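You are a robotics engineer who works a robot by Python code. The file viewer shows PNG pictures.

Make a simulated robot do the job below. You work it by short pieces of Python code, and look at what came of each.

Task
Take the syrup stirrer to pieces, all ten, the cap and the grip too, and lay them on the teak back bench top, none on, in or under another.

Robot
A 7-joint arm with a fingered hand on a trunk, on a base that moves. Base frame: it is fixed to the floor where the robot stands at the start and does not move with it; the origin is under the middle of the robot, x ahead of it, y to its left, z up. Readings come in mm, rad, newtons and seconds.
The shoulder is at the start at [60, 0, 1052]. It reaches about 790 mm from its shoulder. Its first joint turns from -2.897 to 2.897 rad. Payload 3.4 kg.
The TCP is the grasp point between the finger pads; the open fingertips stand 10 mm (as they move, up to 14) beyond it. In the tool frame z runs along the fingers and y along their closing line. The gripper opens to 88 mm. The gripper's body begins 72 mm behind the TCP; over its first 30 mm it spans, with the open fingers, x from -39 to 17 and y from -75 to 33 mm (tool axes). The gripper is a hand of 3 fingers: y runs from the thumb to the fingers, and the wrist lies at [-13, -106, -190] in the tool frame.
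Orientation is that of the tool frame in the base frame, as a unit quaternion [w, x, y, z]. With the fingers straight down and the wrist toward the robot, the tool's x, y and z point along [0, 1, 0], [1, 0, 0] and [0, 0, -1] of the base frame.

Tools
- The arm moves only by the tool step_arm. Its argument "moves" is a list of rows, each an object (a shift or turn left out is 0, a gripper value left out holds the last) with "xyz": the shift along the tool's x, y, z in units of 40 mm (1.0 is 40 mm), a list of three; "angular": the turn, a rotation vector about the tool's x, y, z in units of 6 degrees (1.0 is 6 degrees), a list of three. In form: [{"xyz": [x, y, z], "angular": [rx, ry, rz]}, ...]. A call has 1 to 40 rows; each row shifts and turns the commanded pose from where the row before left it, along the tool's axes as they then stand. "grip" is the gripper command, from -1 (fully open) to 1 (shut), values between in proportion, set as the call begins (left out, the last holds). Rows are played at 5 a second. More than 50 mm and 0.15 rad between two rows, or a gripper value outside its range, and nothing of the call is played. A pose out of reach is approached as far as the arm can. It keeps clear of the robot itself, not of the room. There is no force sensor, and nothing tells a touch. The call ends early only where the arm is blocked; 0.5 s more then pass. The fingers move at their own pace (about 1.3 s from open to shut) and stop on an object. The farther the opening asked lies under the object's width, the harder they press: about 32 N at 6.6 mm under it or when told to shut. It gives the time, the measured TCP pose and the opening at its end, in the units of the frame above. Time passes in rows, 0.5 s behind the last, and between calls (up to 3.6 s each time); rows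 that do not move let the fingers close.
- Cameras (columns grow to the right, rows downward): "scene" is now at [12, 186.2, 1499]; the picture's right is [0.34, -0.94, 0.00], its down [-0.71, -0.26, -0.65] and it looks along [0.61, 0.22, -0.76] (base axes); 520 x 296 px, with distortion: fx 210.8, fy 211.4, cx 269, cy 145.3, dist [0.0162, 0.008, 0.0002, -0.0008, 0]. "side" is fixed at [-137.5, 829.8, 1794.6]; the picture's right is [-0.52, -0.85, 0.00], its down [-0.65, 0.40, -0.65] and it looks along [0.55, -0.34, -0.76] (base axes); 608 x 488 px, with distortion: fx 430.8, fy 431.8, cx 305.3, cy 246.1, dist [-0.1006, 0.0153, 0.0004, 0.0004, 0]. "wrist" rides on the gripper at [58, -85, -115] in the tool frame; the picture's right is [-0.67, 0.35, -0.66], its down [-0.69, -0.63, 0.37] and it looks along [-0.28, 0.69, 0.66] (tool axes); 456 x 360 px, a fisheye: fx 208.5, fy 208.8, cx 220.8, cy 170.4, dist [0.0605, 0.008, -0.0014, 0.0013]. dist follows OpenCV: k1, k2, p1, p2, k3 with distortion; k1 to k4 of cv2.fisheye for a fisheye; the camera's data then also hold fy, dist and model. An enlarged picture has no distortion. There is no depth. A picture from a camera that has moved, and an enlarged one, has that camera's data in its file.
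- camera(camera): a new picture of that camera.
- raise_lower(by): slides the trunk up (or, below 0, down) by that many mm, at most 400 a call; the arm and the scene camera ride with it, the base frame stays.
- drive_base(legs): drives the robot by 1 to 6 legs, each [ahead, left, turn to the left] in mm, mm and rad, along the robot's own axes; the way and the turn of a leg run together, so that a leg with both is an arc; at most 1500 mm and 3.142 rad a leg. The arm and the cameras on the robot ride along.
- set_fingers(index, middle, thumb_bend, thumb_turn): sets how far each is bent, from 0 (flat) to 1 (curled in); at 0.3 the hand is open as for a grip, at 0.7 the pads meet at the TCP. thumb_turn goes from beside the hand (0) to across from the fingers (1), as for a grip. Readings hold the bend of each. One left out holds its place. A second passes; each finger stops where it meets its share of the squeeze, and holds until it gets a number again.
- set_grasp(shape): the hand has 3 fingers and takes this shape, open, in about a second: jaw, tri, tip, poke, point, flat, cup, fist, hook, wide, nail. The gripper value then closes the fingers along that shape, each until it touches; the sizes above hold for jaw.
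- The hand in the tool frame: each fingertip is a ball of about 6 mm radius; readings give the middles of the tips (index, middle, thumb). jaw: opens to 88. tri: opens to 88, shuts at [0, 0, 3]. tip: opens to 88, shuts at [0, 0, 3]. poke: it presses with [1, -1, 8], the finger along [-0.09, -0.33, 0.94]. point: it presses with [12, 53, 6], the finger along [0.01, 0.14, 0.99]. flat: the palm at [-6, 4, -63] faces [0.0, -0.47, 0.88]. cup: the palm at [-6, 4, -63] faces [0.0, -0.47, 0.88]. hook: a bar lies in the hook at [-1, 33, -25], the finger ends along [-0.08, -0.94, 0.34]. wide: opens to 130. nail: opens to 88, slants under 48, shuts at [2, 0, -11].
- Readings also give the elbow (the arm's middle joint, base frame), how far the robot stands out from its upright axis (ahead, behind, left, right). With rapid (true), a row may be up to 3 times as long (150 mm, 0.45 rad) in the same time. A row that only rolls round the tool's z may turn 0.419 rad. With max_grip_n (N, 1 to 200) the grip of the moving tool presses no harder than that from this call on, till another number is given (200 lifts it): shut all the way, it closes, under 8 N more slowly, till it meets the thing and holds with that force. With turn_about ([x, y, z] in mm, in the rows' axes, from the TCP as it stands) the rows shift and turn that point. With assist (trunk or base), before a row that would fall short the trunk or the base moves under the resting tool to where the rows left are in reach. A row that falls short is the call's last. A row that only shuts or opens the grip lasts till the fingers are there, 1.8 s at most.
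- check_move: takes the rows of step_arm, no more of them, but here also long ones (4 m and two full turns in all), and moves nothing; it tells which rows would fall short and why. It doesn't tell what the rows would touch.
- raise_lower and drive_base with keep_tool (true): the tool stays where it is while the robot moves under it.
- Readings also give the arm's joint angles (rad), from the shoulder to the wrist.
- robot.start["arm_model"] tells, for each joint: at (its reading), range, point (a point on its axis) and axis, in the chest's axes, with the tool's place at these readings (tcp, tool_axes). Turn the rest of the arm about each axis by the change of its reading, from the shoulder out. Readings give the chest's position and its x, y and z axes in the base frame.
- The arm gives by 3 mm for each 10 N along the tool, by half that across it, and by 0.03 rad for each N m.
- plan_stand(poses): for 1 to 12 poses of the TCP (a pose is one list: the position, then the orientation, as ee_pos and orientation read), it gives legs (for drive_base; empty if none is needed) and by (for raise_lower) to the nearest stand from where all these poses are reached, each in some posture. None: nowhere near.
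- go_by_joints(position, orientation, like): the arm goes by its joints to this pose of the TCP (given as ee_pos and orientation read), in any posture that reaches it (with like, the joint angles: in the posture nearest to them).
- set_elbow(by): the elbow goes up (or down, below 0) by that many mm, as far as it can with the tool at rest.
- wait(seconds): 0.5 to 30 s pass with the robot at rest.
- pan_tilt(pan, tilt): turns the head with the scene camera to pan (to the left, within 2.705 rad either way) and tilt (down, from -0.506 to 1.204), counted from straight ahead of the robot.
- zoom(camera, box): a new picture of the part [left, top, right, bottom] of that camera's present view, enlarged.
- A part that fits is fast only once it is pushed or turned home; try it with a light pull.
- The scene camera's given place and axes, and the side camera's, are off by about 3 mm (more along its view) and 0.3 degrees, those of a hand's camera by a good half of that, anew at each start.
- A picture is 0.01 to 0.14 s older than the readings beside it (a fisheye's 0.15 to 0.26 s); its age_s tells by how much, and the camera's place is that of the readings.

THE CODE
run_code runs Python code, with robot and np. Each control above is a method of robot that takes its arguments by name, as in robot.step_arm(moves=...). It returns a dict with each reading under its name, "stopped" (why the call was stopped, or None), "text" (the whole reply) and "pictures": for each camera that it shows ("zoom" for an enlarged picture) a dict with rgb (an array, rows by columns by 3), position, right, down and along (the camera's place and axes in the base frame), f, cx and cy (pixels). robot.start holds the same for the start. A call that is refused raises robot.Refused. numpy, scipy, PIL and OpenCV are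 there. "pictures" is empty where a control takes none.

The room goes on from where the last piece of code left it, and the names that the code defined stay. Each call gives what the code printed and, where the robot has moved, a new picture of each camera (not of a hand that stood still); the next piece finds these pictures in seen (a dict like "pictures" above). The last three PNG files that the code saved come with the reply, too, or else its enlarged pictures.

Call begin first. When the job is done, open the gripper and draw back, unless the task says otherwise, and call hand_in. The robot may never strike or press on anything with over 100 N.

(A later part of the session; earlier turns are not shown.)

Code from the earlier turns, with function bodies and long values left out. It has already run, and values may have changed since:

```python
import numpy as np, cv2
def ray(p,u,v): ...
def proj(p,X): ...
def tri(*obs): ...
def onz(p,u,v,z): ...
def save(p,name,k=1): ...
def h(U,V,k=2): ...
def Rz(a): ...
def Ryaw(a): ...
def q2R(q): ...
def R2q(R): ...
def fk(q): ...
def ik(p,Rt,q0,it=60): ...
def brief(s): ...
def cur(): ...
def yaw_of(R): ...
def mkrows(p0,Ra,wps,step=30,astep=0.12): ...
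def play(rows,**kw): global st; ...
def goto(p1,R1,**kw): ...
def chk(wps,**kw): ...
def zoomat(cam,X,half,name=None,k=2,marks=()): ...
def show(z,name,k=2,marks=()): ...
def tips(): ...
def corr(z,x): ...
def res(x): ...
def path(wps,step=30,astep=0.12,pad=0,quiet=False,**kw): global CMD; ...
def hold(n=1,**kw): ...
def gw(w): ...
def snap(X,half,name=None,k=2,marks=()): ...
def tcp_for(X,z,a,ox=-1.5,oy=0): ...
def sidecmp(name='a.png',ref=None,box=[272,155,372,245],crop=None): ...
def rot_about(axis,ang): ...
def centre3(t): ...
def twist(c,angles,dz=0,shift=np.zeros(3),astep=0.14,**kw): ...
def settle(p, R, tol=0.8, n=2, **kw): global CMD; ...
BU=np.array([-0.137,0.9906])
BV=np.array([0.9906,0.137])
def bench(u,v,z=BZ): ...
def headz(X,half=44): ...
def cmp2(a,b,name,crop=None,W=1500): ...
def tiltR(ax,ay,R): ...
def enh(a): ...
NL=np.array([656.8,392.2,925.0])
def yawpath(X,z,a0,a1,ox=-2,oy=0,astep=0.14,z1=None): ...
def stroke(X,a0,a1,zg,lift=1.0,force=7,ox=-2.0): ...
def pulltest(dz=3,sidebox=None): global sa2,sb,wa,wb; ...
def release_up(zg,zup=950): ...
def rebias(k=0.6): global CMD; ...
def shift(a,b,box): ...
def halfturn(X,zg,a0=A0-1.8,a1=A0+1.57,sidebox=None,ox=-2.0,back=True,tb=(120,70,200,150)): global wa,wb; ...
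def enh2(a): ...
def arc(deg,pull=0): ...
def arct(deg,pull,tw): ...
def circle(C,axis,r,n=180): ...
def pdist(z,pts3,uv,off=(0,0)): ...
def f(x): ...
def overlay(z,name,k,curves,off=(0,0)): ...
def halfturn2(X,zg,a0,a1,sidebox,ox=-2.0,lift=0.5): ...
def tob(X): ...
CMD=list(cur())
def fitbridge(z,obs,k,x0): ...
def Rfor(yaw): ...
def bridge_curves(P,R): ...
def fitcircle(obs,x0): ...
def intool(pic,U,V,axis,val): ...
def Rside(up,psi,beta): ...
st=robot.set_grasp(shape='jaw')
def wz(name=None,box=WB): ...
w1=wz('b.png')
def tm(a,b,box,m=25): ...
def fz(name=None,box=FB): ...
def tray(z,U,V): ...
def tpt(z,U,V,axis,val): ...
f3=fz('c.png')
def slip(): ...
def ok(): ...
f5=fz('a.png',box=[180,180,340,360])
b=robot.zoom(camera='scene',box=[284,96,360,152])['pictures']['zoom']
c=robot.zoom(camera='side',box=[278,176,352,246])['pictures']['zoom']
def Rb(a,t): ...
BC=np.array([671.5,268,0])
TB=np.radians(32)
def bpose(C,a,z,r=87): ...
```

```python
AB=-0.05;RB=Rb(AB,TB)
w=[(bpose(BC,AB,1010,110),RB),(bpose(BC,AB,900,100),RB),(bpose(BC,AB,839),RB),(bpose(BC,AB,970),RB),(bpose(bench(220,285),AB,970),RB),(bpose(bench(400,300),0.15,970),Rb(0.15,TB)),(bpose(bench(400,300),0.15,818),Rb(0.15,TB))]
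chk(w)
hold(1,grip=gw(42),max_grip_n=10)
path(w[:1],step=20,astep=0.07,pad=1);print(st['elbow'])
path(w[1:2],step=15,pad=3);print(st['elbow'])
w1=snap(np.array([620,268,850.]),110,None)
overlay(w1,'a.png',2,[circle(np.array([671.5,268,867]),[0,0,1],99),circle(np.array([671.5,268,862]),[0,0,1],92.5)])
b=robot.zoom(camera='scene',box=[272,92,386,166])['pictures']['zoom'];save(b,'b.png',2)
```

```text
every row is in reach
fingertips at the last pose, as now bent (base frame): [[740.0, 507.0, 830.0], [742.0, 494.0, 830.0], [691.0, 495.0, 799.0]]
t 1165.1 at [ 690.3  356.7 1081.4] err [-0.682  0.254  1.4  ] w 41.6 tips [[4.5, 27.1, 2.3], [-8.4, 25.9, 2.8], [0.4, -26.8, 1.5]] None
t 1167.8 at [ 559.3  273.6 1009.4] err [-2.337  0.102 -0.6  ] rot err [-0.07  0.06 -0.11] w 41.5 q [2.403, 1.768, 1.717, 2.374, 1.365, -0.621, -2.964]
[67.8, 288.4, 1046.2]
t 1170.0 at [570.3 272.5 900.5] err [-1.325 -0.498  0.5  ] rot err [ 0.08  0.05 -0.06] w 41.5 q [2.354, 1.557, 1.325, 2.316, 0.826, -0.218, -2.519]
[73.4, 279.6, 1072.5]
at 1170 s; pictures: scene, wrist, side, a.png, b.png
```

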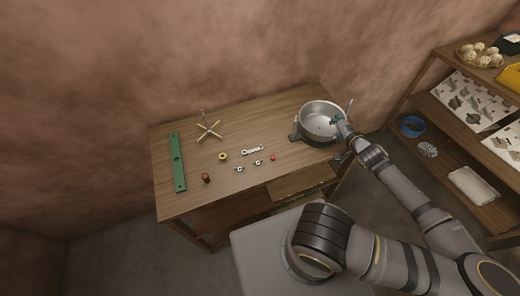

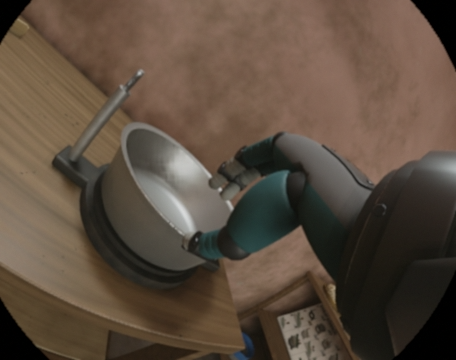

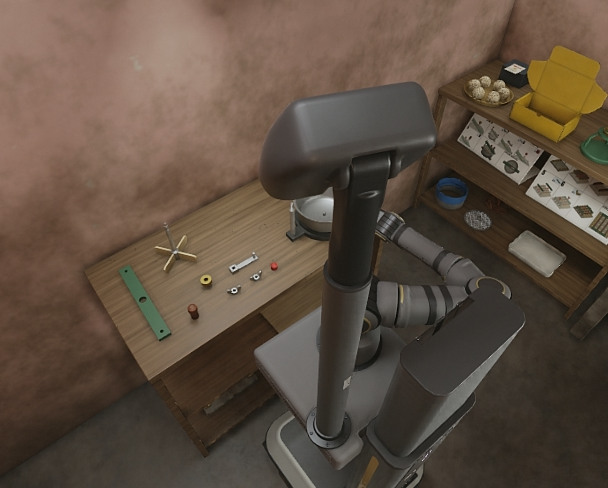

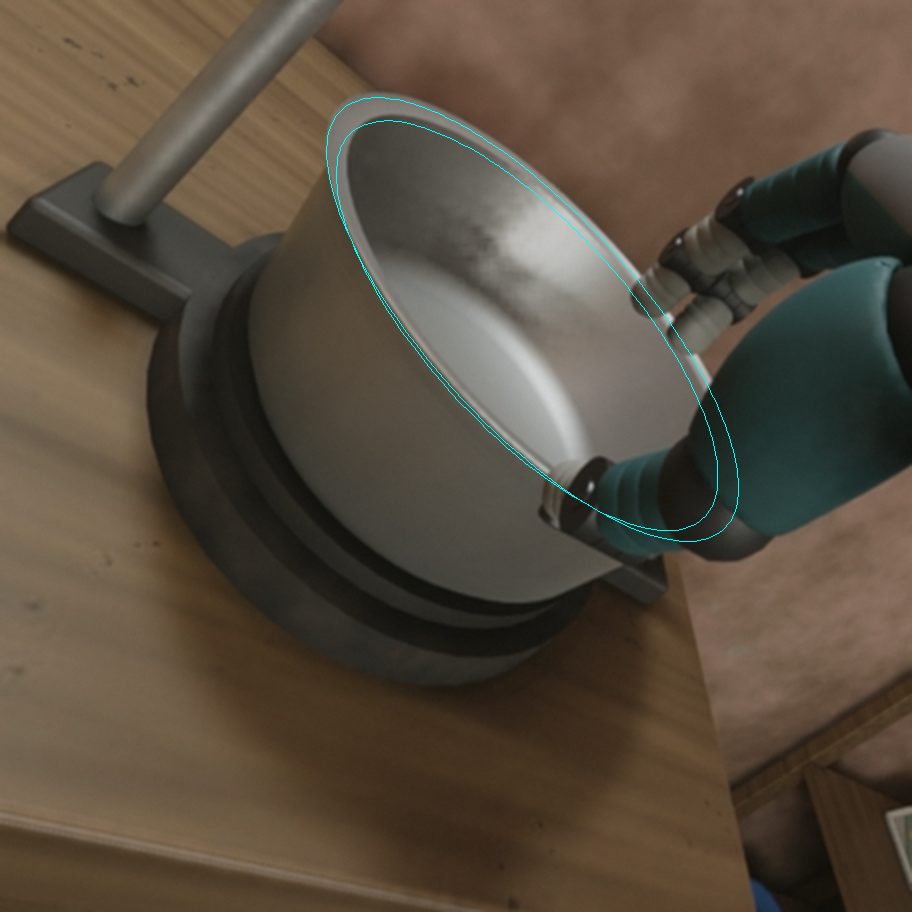

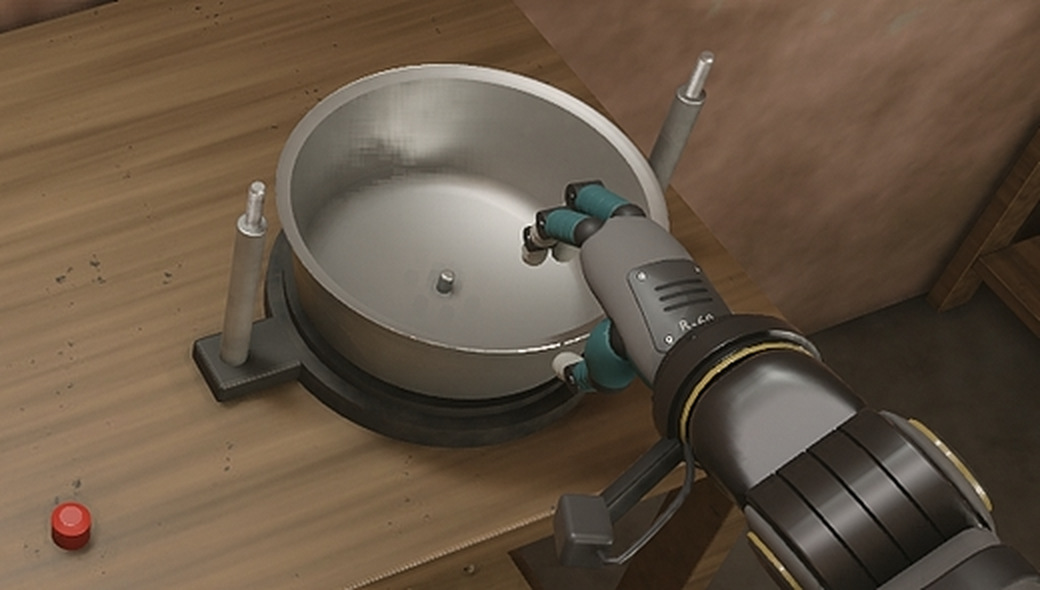

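```python
st=robot.set_elbow(by=130);print(st['elbow'],st['joint angles'],st['stopped'],cur()[0])
w1=snap(np.array([620,268,850.]),110,None)
overlay(w1,'a.png',2,[circle(np.array([671.5,268,867]),[0,0,1],99),circle(np.array([671.5,268,837]),[0,0,1],88),circle(np.array([671.5,268,803]),[0,0,1],81),circle(np.array([671.5,268,781]),[0,0,1],102)])
chk(w[2:])
```

```text
[136.2, 285.7, 1200.1] [2.149, 1.009, 1.11, 2.316, -1.044, -0.34, -0.286] None [570.5 272.4 900.3]
every row is in reach
fingertips at the last pose, as now bent (base frame): [[738.0, 509.0, 830.0], [739.0, 495.0, 830.0], [692.0, 497.0, 802.0]]
at 1172 s; pictures: scene, wrist, side, a.png
```

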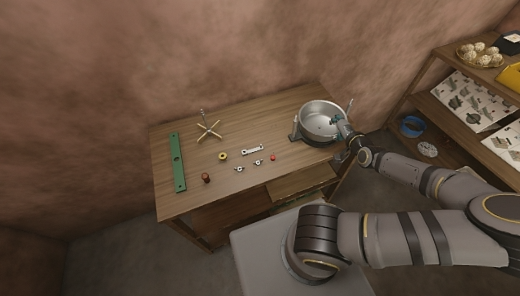

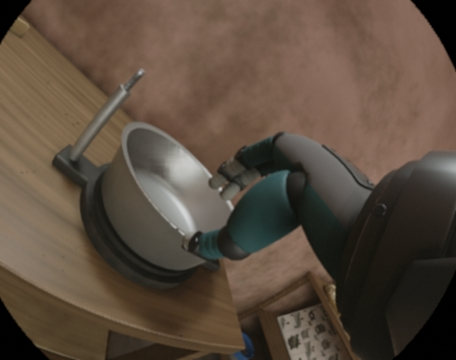

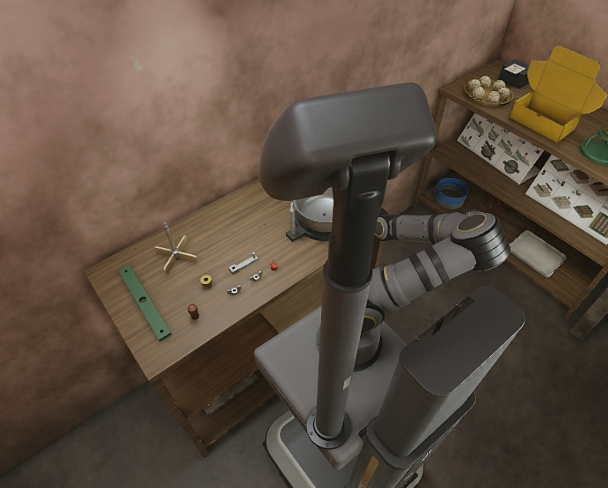

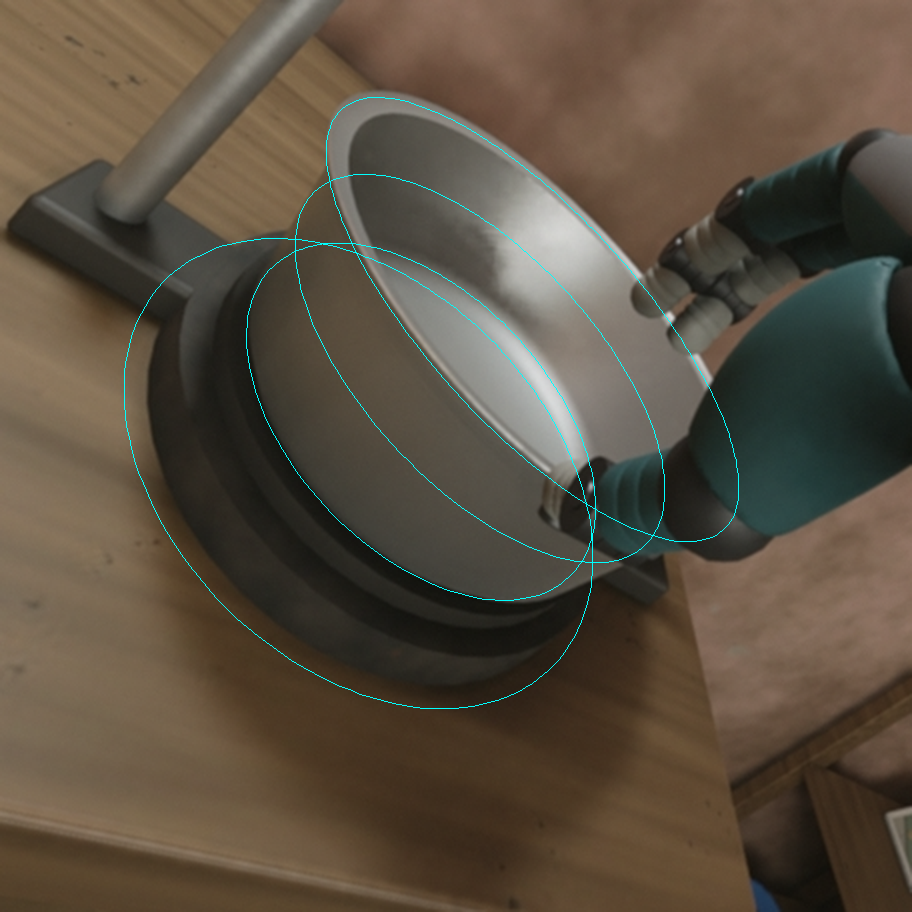

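```python
goto(bpose(BC,AB,865,94.5),RB,step=10,pad=1)
goto(bpose(BC,AB,839.5,89),RB,step=7,pad=3);print(st['elbow'])
GB=[90,70,330,300]
g0=fz('a.png',box=GB)
b=robot.zoom(camera='scene',box=[272,92,386,166])['pictures']['zoom'];save(b,'b.png',2)
```

```text
t 1173.6 at [576.  272.5 866.9] err [-1.118 -0.223  1.9  ] rot err [ 0.08  0.05 -0.06] w 41.5 q [2.032, 1.103, 0.963, 2.253, -1.026, -0.419, -0.391]
t 1175.0 at [581.9 272.9 841.5] err [-0.711  0.452  2.   ] rot err [ 0.08  0.05 -0.06] w 41.5 q [1.965, 1.171, 0.892, 2.199, -1.028, -0.456, -0.435]
[167.2, 259.5, 1164.1]
at 1175 s; pictures: scene, wrist, side, a.png, b.png
```

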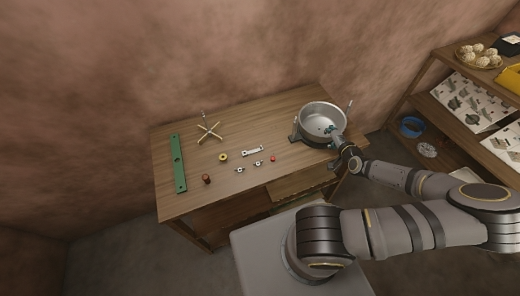

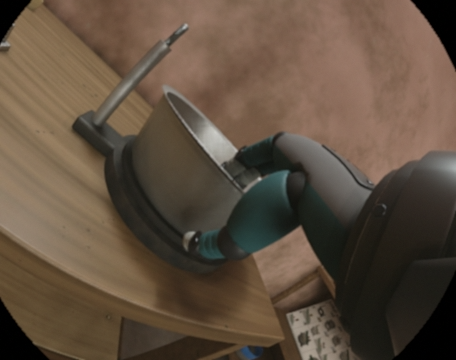

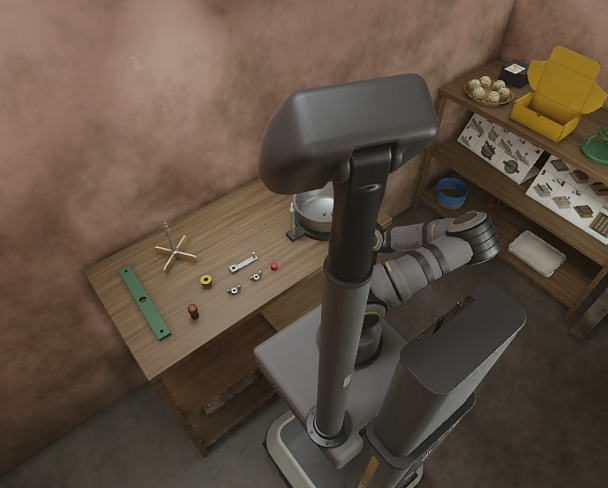

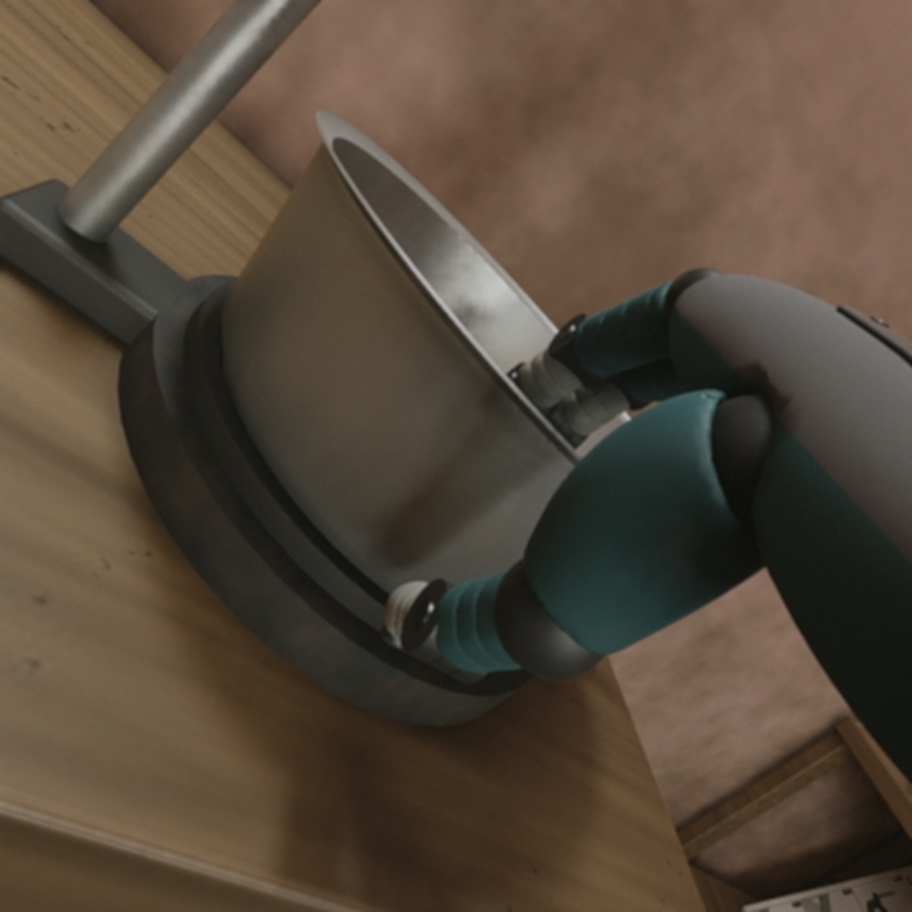

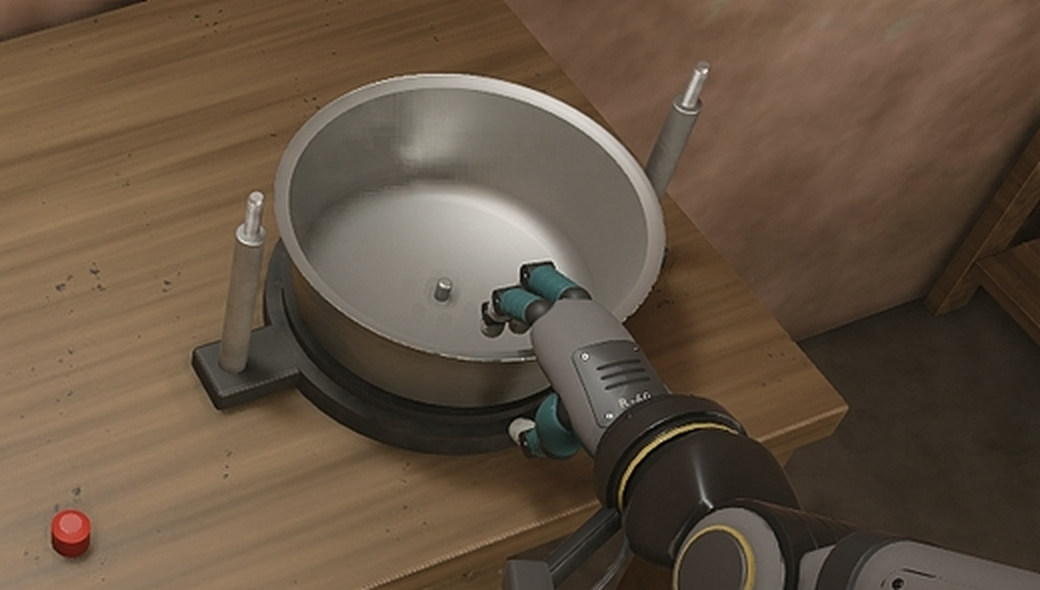

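```python
goto(CMD[0]+np.array([0.8,0,-2.]),RB,pad=1)
hold(7,grip=1,max_grip_n=7)
g1=fz('a.png',box=GB)
hold(6,grip=1,max_grip_n=26)
g2=fz('b.png',box=GB)
b=robot.zoom(camera='scene',box=[272,92,386,166])['pictures']['zoom'];save(b,'c.png',2)
```

```text
t 1175.6 at [582.9 271.3 840.1] err [-0.511 -1.148  2.6  ] rot err [ 0.08  0.05 -0.06] w 41.5 q [1.962, 1.178, 0.888, 2.194, -1.033, -0.456, -0.435]
t 1178.6 at [582.3 272.1 839.9] err [-1.111 -0.348  2.4  ] w 0.1 tips [[5.4, 4.0, 3.9], [-8.2, 3.9, 2.8], [0.2, -8.2, 1.5]] None
t 1180.0 at [582.4 271.7 839.4] err [-1.011 -0.748  1.9  ] w 0.1 tips [[5.0, 2.5, 3.2], [-5.9, 3.5, 3.3], [0.5, -5.5, 1.3]] None
at 1180 s; pictures: scene, wrist, side, a.png, b.png, c.png
```

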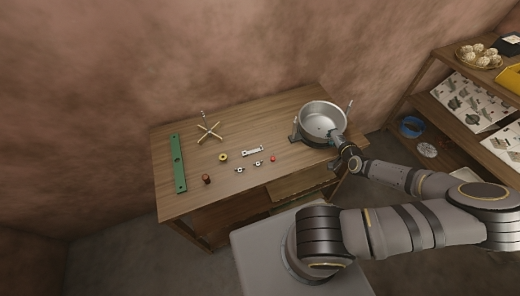

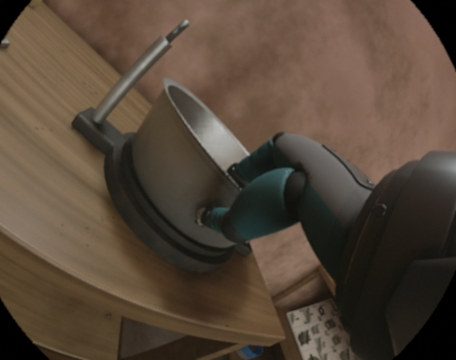

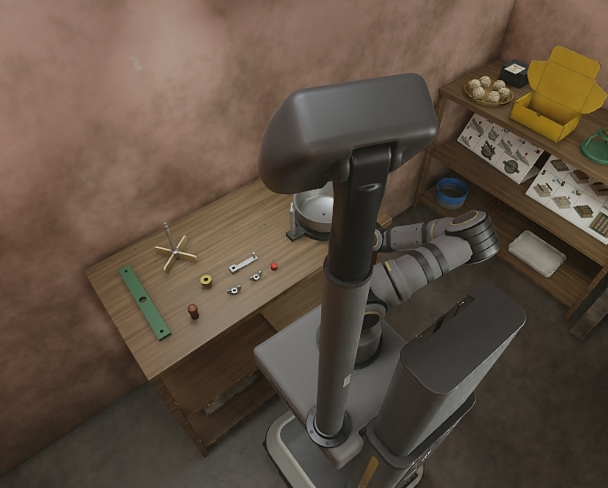

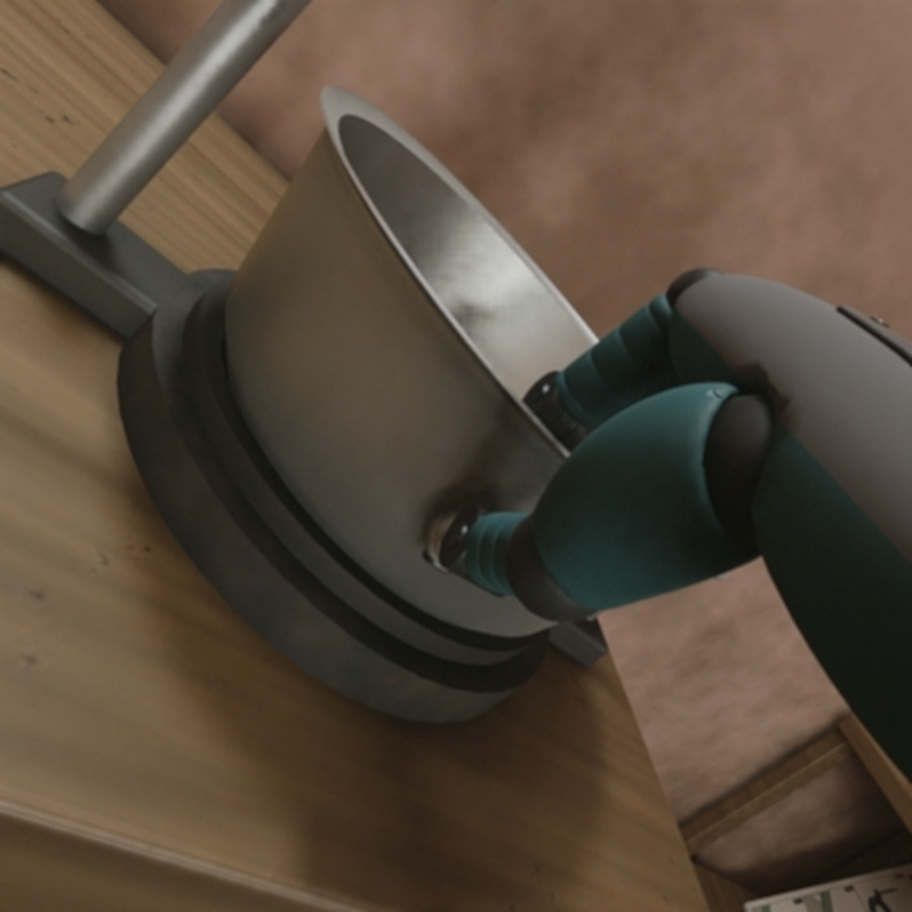

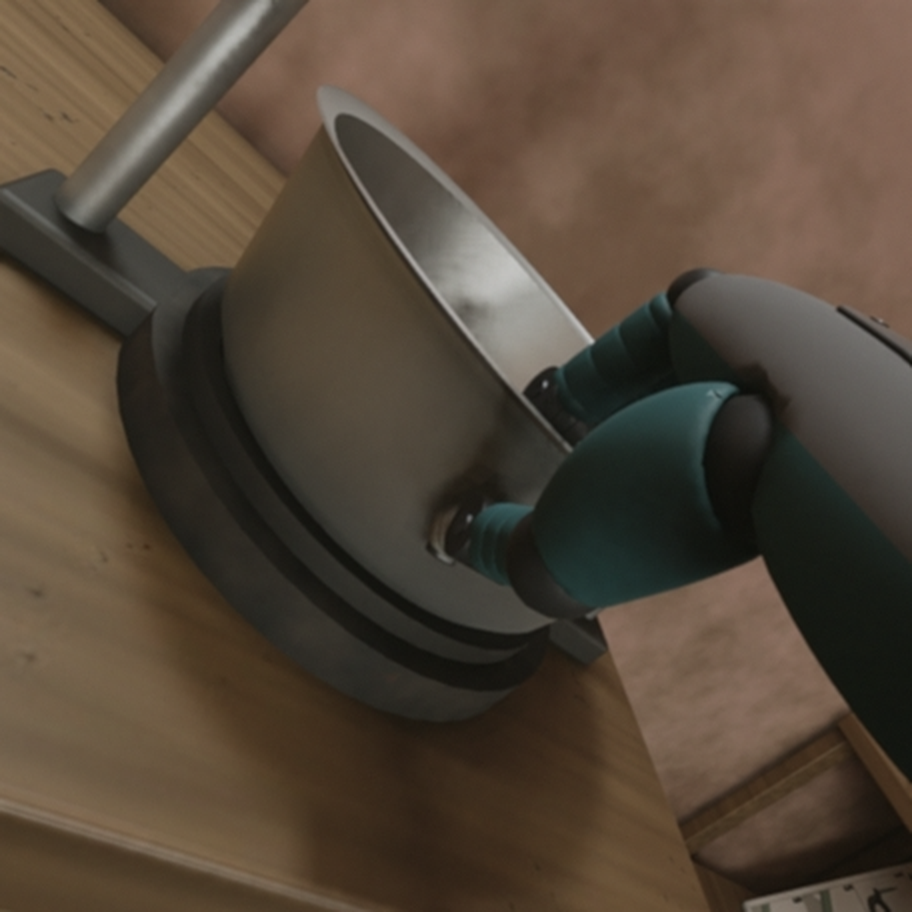

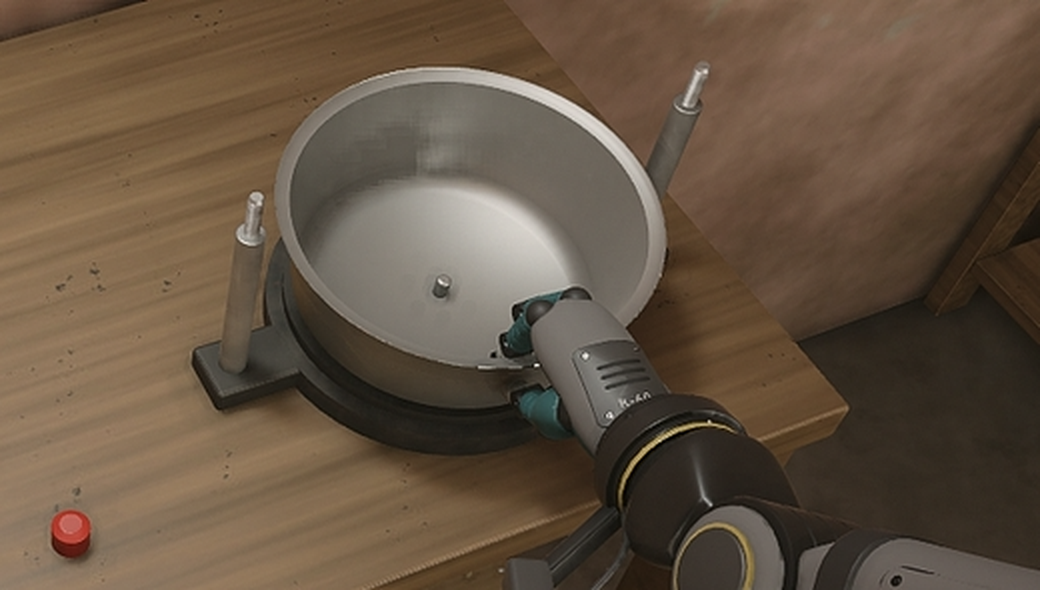

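```python
goto(CMD[0]+np.array([0,0,10.]),RB,step=3,pad=3)
g3=fz('a.png',box=GB)
print(tm(g2,g3,(150,35,200,110),40))
b=robot.zoom(camera='scene',box=[272,92,386,166])['pictures']['zoom'];save(b,'c.png',2)
```

```text
t 1181.5 at [581.9 271.5 848.3] err [-1.511 -0.948  0.8  ] rot err [-0.11  0.67 -0.21] w 0.1 q [1.967, 1.14, 0.909, 2.21, -1.009, -0.442, -0.424]
(-11, 0, 0.81)
at 1182 s; pictures: scene, wrist, side, a.png, c.png
```

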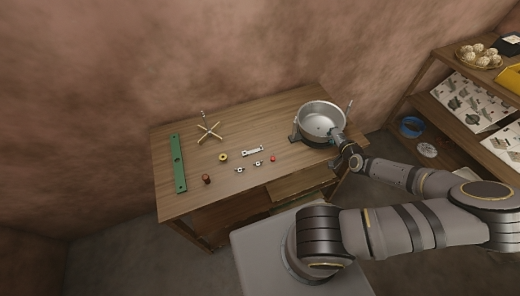

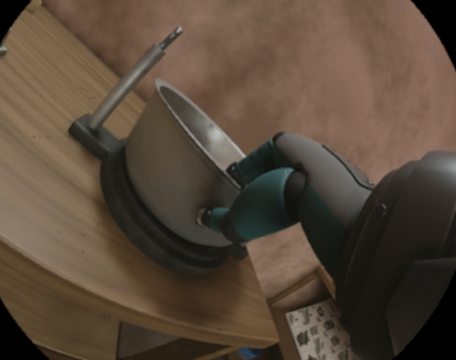

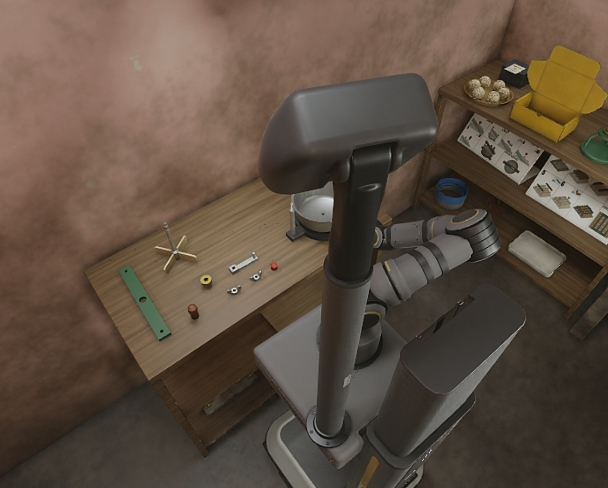

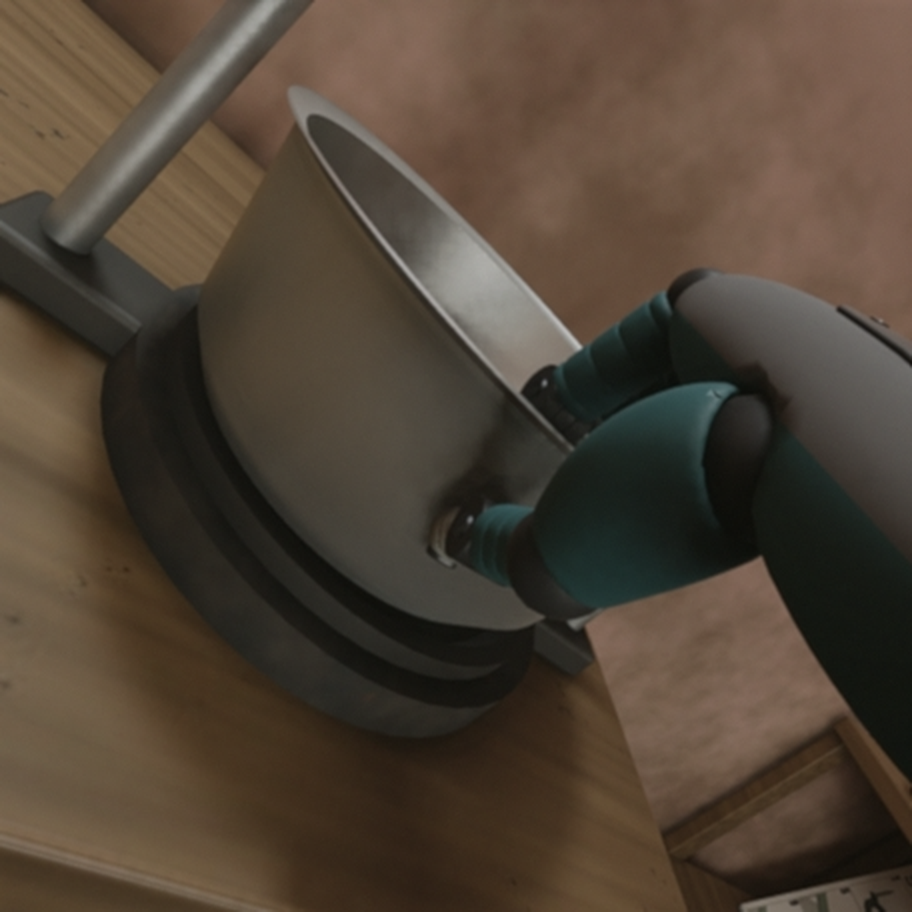

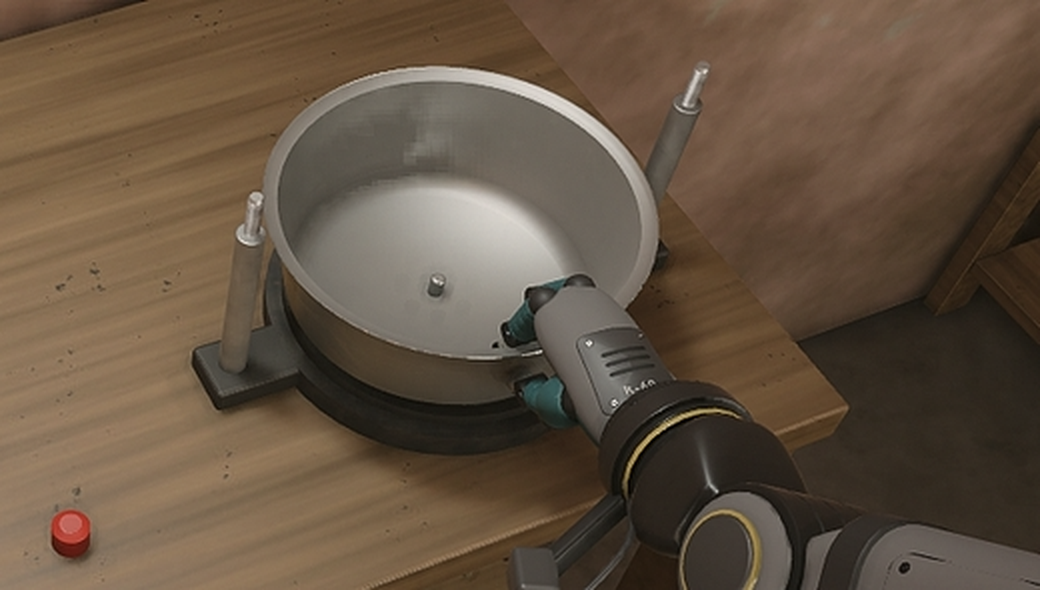

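```python
from scipy.optimize import least_squares
def rimfit(z,pts,x0=None,Rr=99):
    p,R=cur();rays=[tray(z,u,v) for u,v in pts]
    rays=[(p+R@o,R@dd) for o,dd in rays]
    if x0 is None:
        c0=p+R@(RB.T@(np.array([671.5,268,867])-bpose(BC,AB,839.5,89)));x0=np.r_[c0,0,0]
    def f(x):
        Cc=circle(x[:3],[x[3],x[4],1],Rr,1440);out=[]
        for o,dd in rays:
            v=Cc-o;t=v@dd;e=v-np.outer(t,dd);dist=np.linalg.norm(e,axis=1)/t*200
            out.append(dist.min())
        l=R.T@(x[:3]-p);l0=R.T@(x0[:3]-p)
        return out+[0.15*(np.linalg.norm(l)-np.linalg.norm(l0))]
    s=least_squares(f,x0,diff_step=None,x_scale=[1,1,1,.01,.01]);return s.x,s.cost
x,cst=rimfit(g3,[(289,97),(300,86),(350,116),(420,172),(500,258),(560,326),(310,148),(350,208),(420,297),(500,378),(560,440)])
print(x,cst,tob(x[:3]))
overlay(b,'c.png',2,[circle(x[:3],[x[3],x[4],1],99),circle(np.array([671.5,268,867]),[0,0,1],99)])
```

```text
[664.632 275.7   879.551  -0.006   0.025] 2.5247272272719075 [183.638 132.845 879.551]
at 1182 s; pictures: c.png
```

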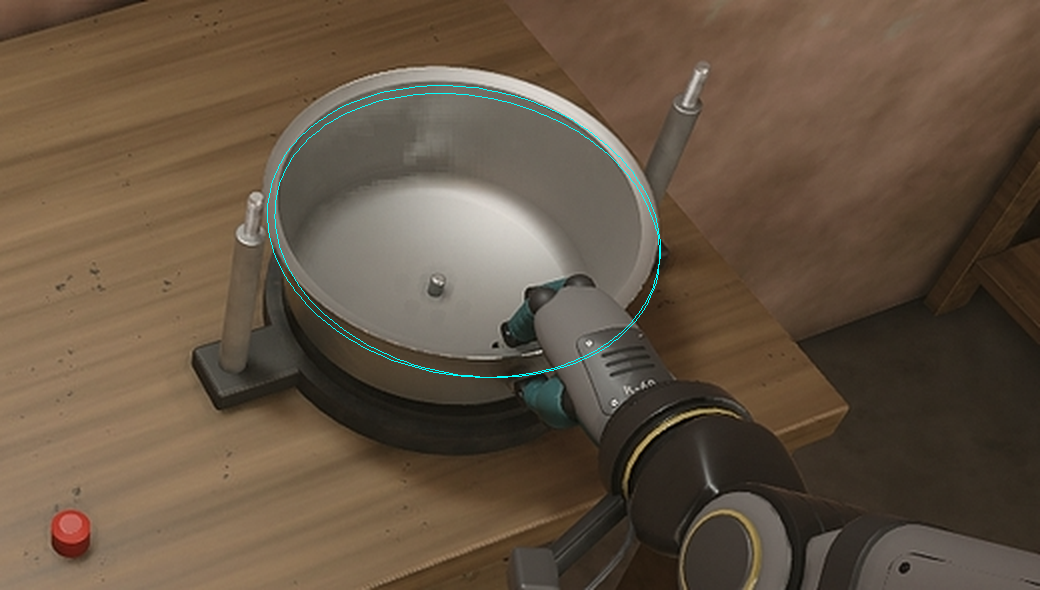

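```python
goto(CMD[0]+np.array([0,0,15.])-5*BU,RB,step=3,pad=3)
g4=fz('a.png',box=GB)
hold(15)
g5=fz('b.png',box=GB)
RBX=(130,35,190,110)
print(tm(g3,g4,RBX,40),tm(g4,g5,RBX,40))
b=robot.zoom(camera='scene',box=[272,86,386,160])['pictures']['zoom'];save(b,'c.png',2)
```

```text
Traceback (most recent call last):
  File "code149", line 2, in <module>
    goto(CMD[0]+np.array([0,0,15.])-5*BU,RB,step=3,pad=3)
         ~~~~~~~~~~~~~~~~~~~~~~~~~~^~~~~
ValueError: operands could not be broadcast together with shapes (3,) (2,)
at 1182 s; pictures: none, as the robot has not moved
```

```python
BU3=np.r_[BU[:2],0];BV3=np.r_[BV[:2],0]
goto(CMD[0]+np.array([0,0,15.])-5*BU3,RB,step=3,pad=3)
g4=fz('a.png',box=GB)
hold(15)
g5=fz('b.png',box=GB)
RBX=(130,35,190,110)
print(tm(g3,g4,RBX,40),tm(g4,g5,RBX,40))
b=robot.zoom(camera='scene',box=[272,86,386,160])['pictures']['zoom'];save(b,'c.png',2)
```

```text
t 1183.4 at [583.6 267.3 865.1] err [-0.496 -0.195  2.6  ] rot err [ 0.03  0.31 -0.16] w 0.1 q [2.0, 1.114, 0.958, 2.215, -1.031, -0.408, -0.374]
t 1186.8 at [583.5 267.3 865. ] err [-0.596 -0.195  2.5  ] w 0.1 tips [[4.8, 2.2, 3.9], [-8.6, 4.5, 3.3], [0.5, -6.3, 1.9]] None
(-9, -5, 0.96) (13, 5, 0.92)
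at 1187 s; pictures: scene, wrist, side, a.png, b.png, c.png
```

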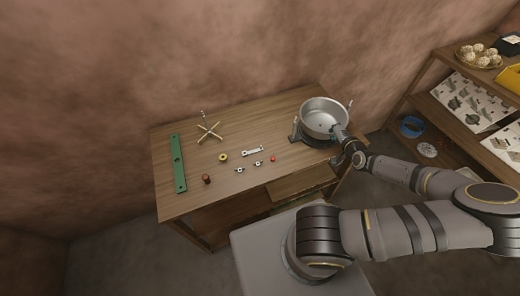

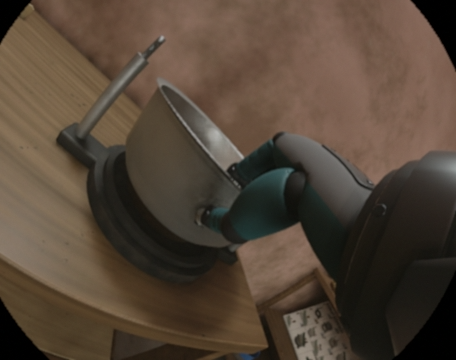

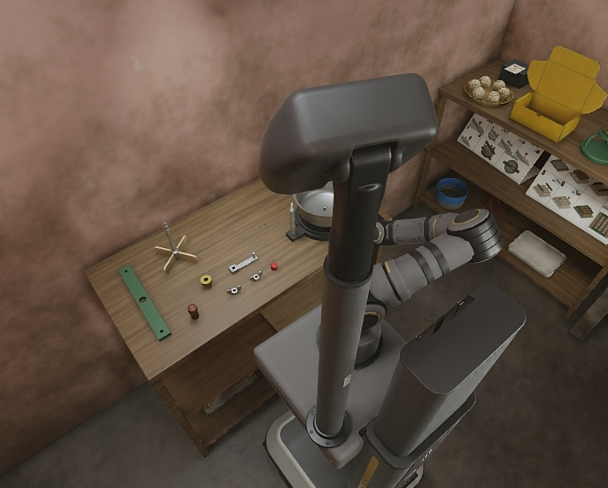

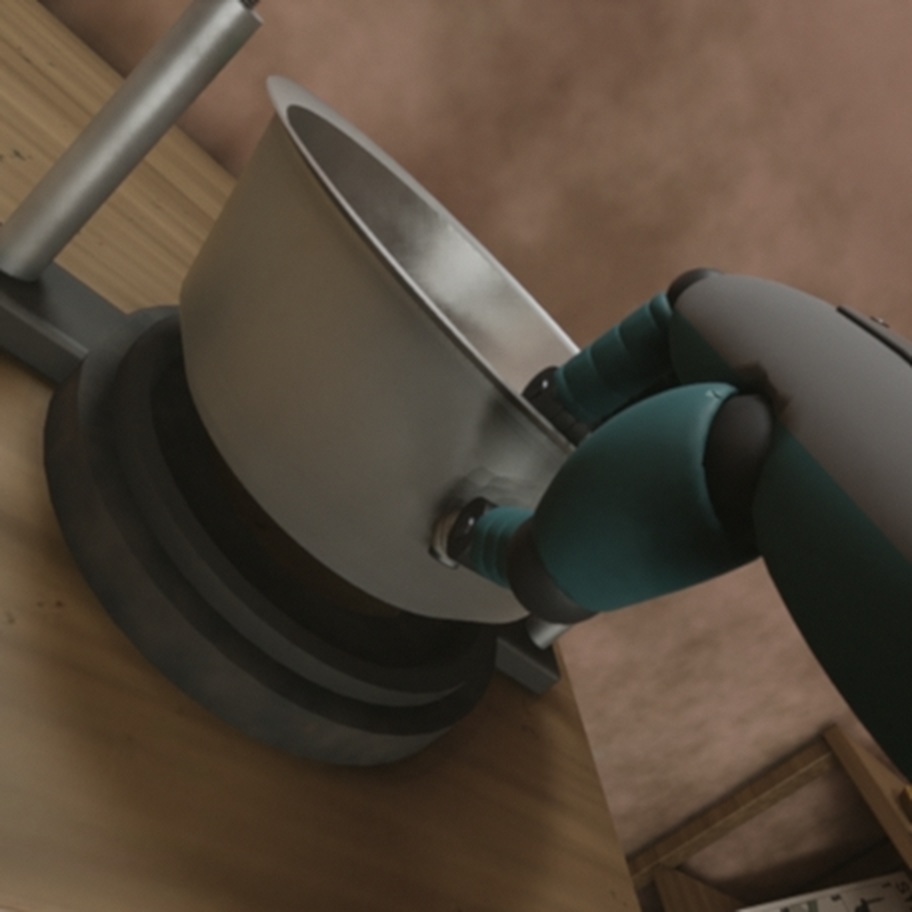

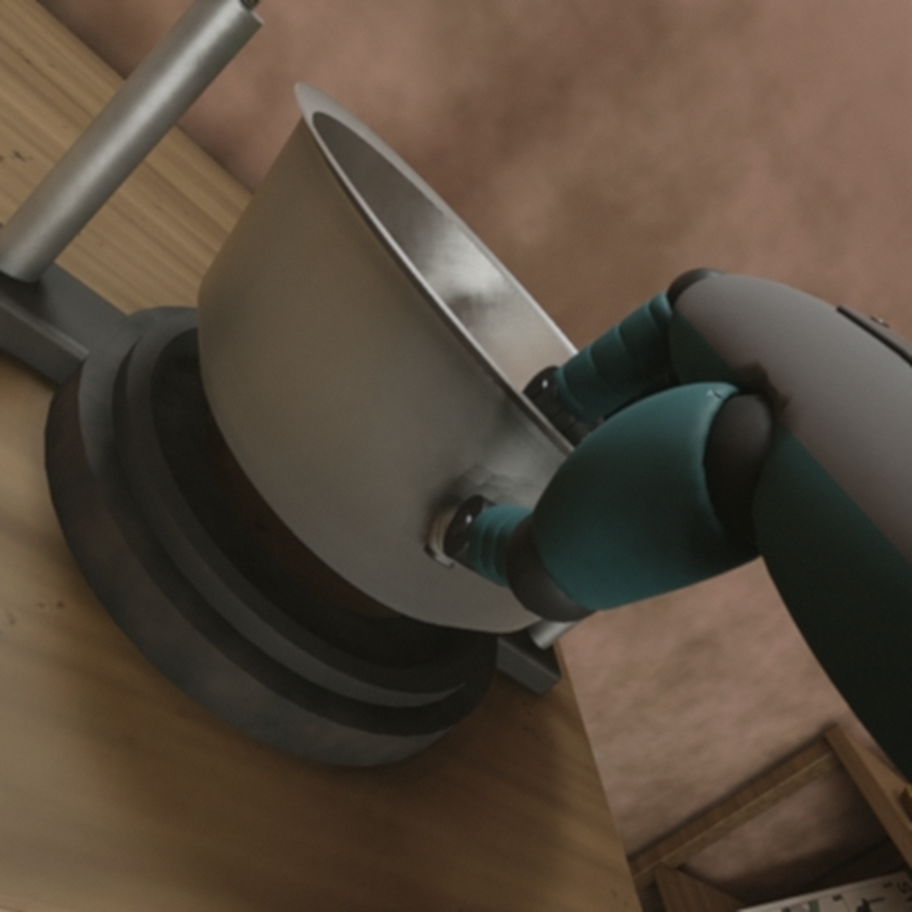

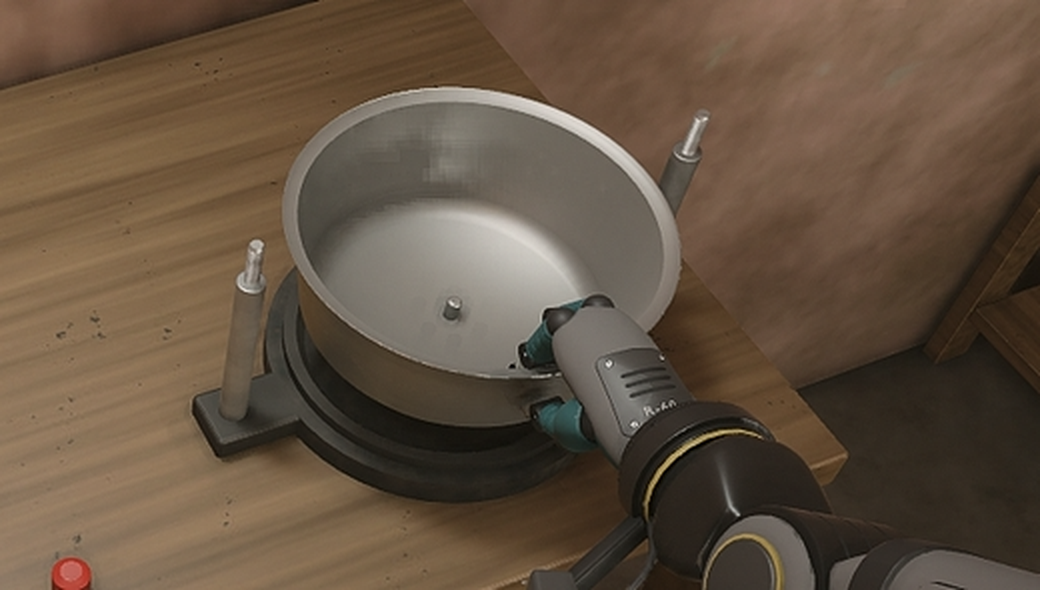

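```python
path([(CMD[0]+45*BV3+np.array([0,0,20.]),RB,6),(bpose(bench(180,250),AB,945),RB,9),(bpose(bench(200,280),AB,968),RB,9)],pad=2)
g6=fz('a.png',box=GB);print(tm(g5,g6,RBX,40),st['elbow'])
b=robot.zoom(camera='scene',box=[240,56,386,160])['pictures']['zoom'];save(b,'c.png',2)
```

```text
t 1192.4 at [719.7 315.3 968.6] err [-1.577 -1.128  0.6  ] rot err [-0.15 -0.02 -0.13] w 0.1 q [1.496, 0.808, 0.997, 1.993, -0.45, -0.361, -0.377]
(10, 5, 0.87) [277.4, 309.7, 1257.7]
at 1192 s; pictures: scene, wrist, side, a.png, c.png
```

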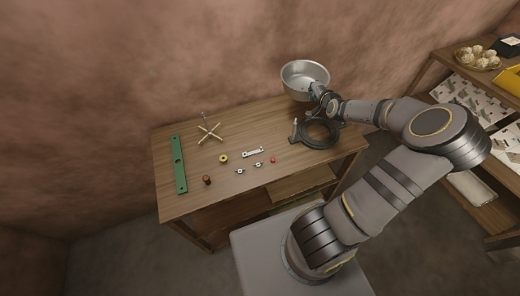

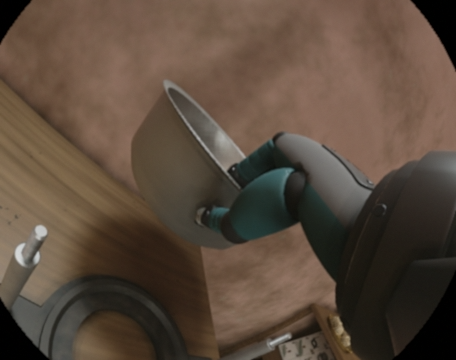

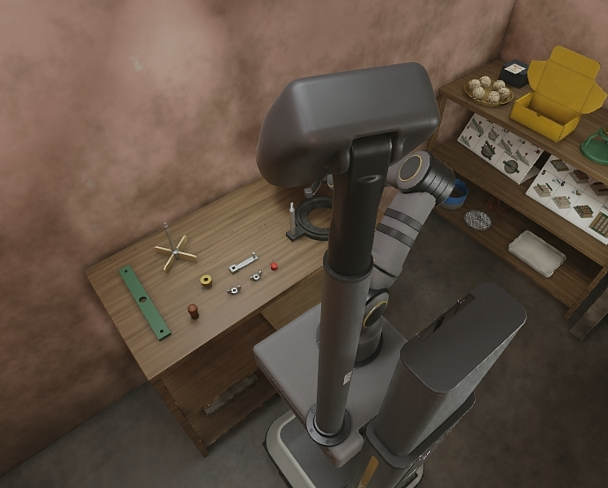

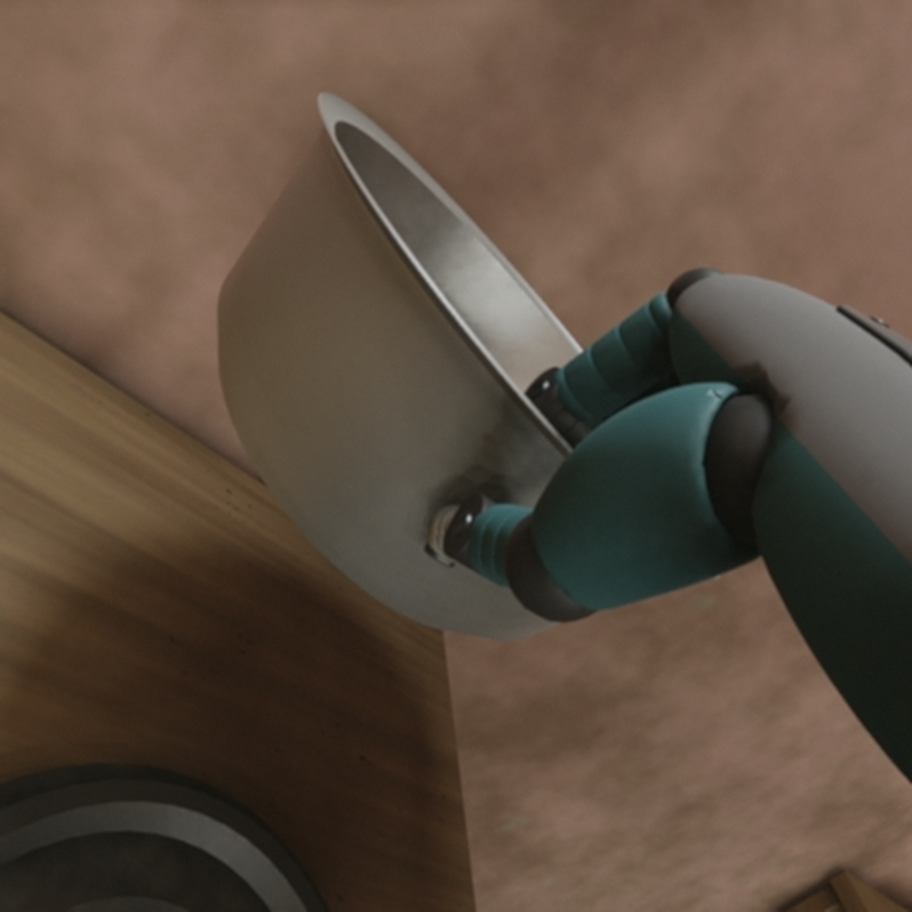

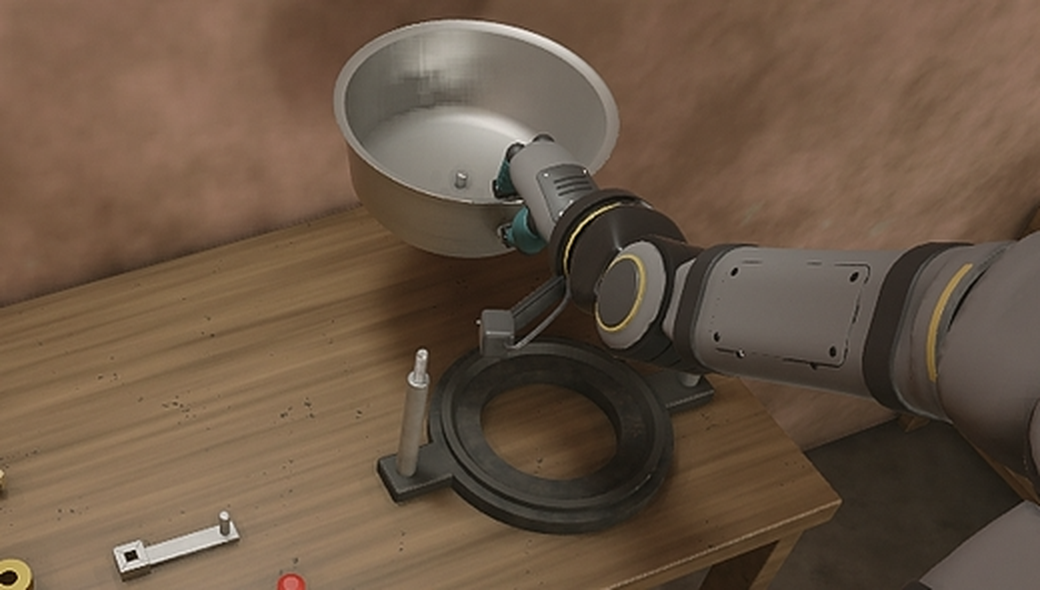

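```python
AB2=0.137;RB2=Rb(AB2,TB);PB=bench(400,300)
path([(bpose(bench(400,297),AB2,968,89),RB2,11)],astep=0.03,pad=1)
r=tm(g5,fz(box=GB),RBX,40);print(r,st['elbow'])
if r[2]>0.6:
    goto(bpose(PB,AB2,850,89),RB2,step=10,pad=3)
g7=fz('a.png',box=GB);print(tm(g5,g7,RBX,40),st['elbow'])
b=zoomat('scene',bench(400,280,820),62,'b.png',2)
c=zoomat('side',bench(400,280,820),70,'c.png',2)
```

```text
t 1196.6 at [710.4 500.3 968.7] err [ 0.958 -0.074  0.7  ] rot err [-0.26 -0.03 -0.16] w 0.1 q [1.162, 0.6, 0.991, 2.246, -0.126, -0.576, -0.461]
(-7, -35, 0.65) [316.2, 374.8, 1296.5]
t 1199.9 at [711.7 500.6 851.1] err [-0.714 -0.185  1.1  ] rot err [-0.09  0.   -0.2 ] w 0.1 q [0.983, 1.025, 0.744, 2.119, -0.284, -0.81, -0.599]
(-40, 39, 0.27) [382.4, 336.0, 1201.8]
at 1200 s; pictures: scene, wrist, side, a.png, b.png, c.png
```

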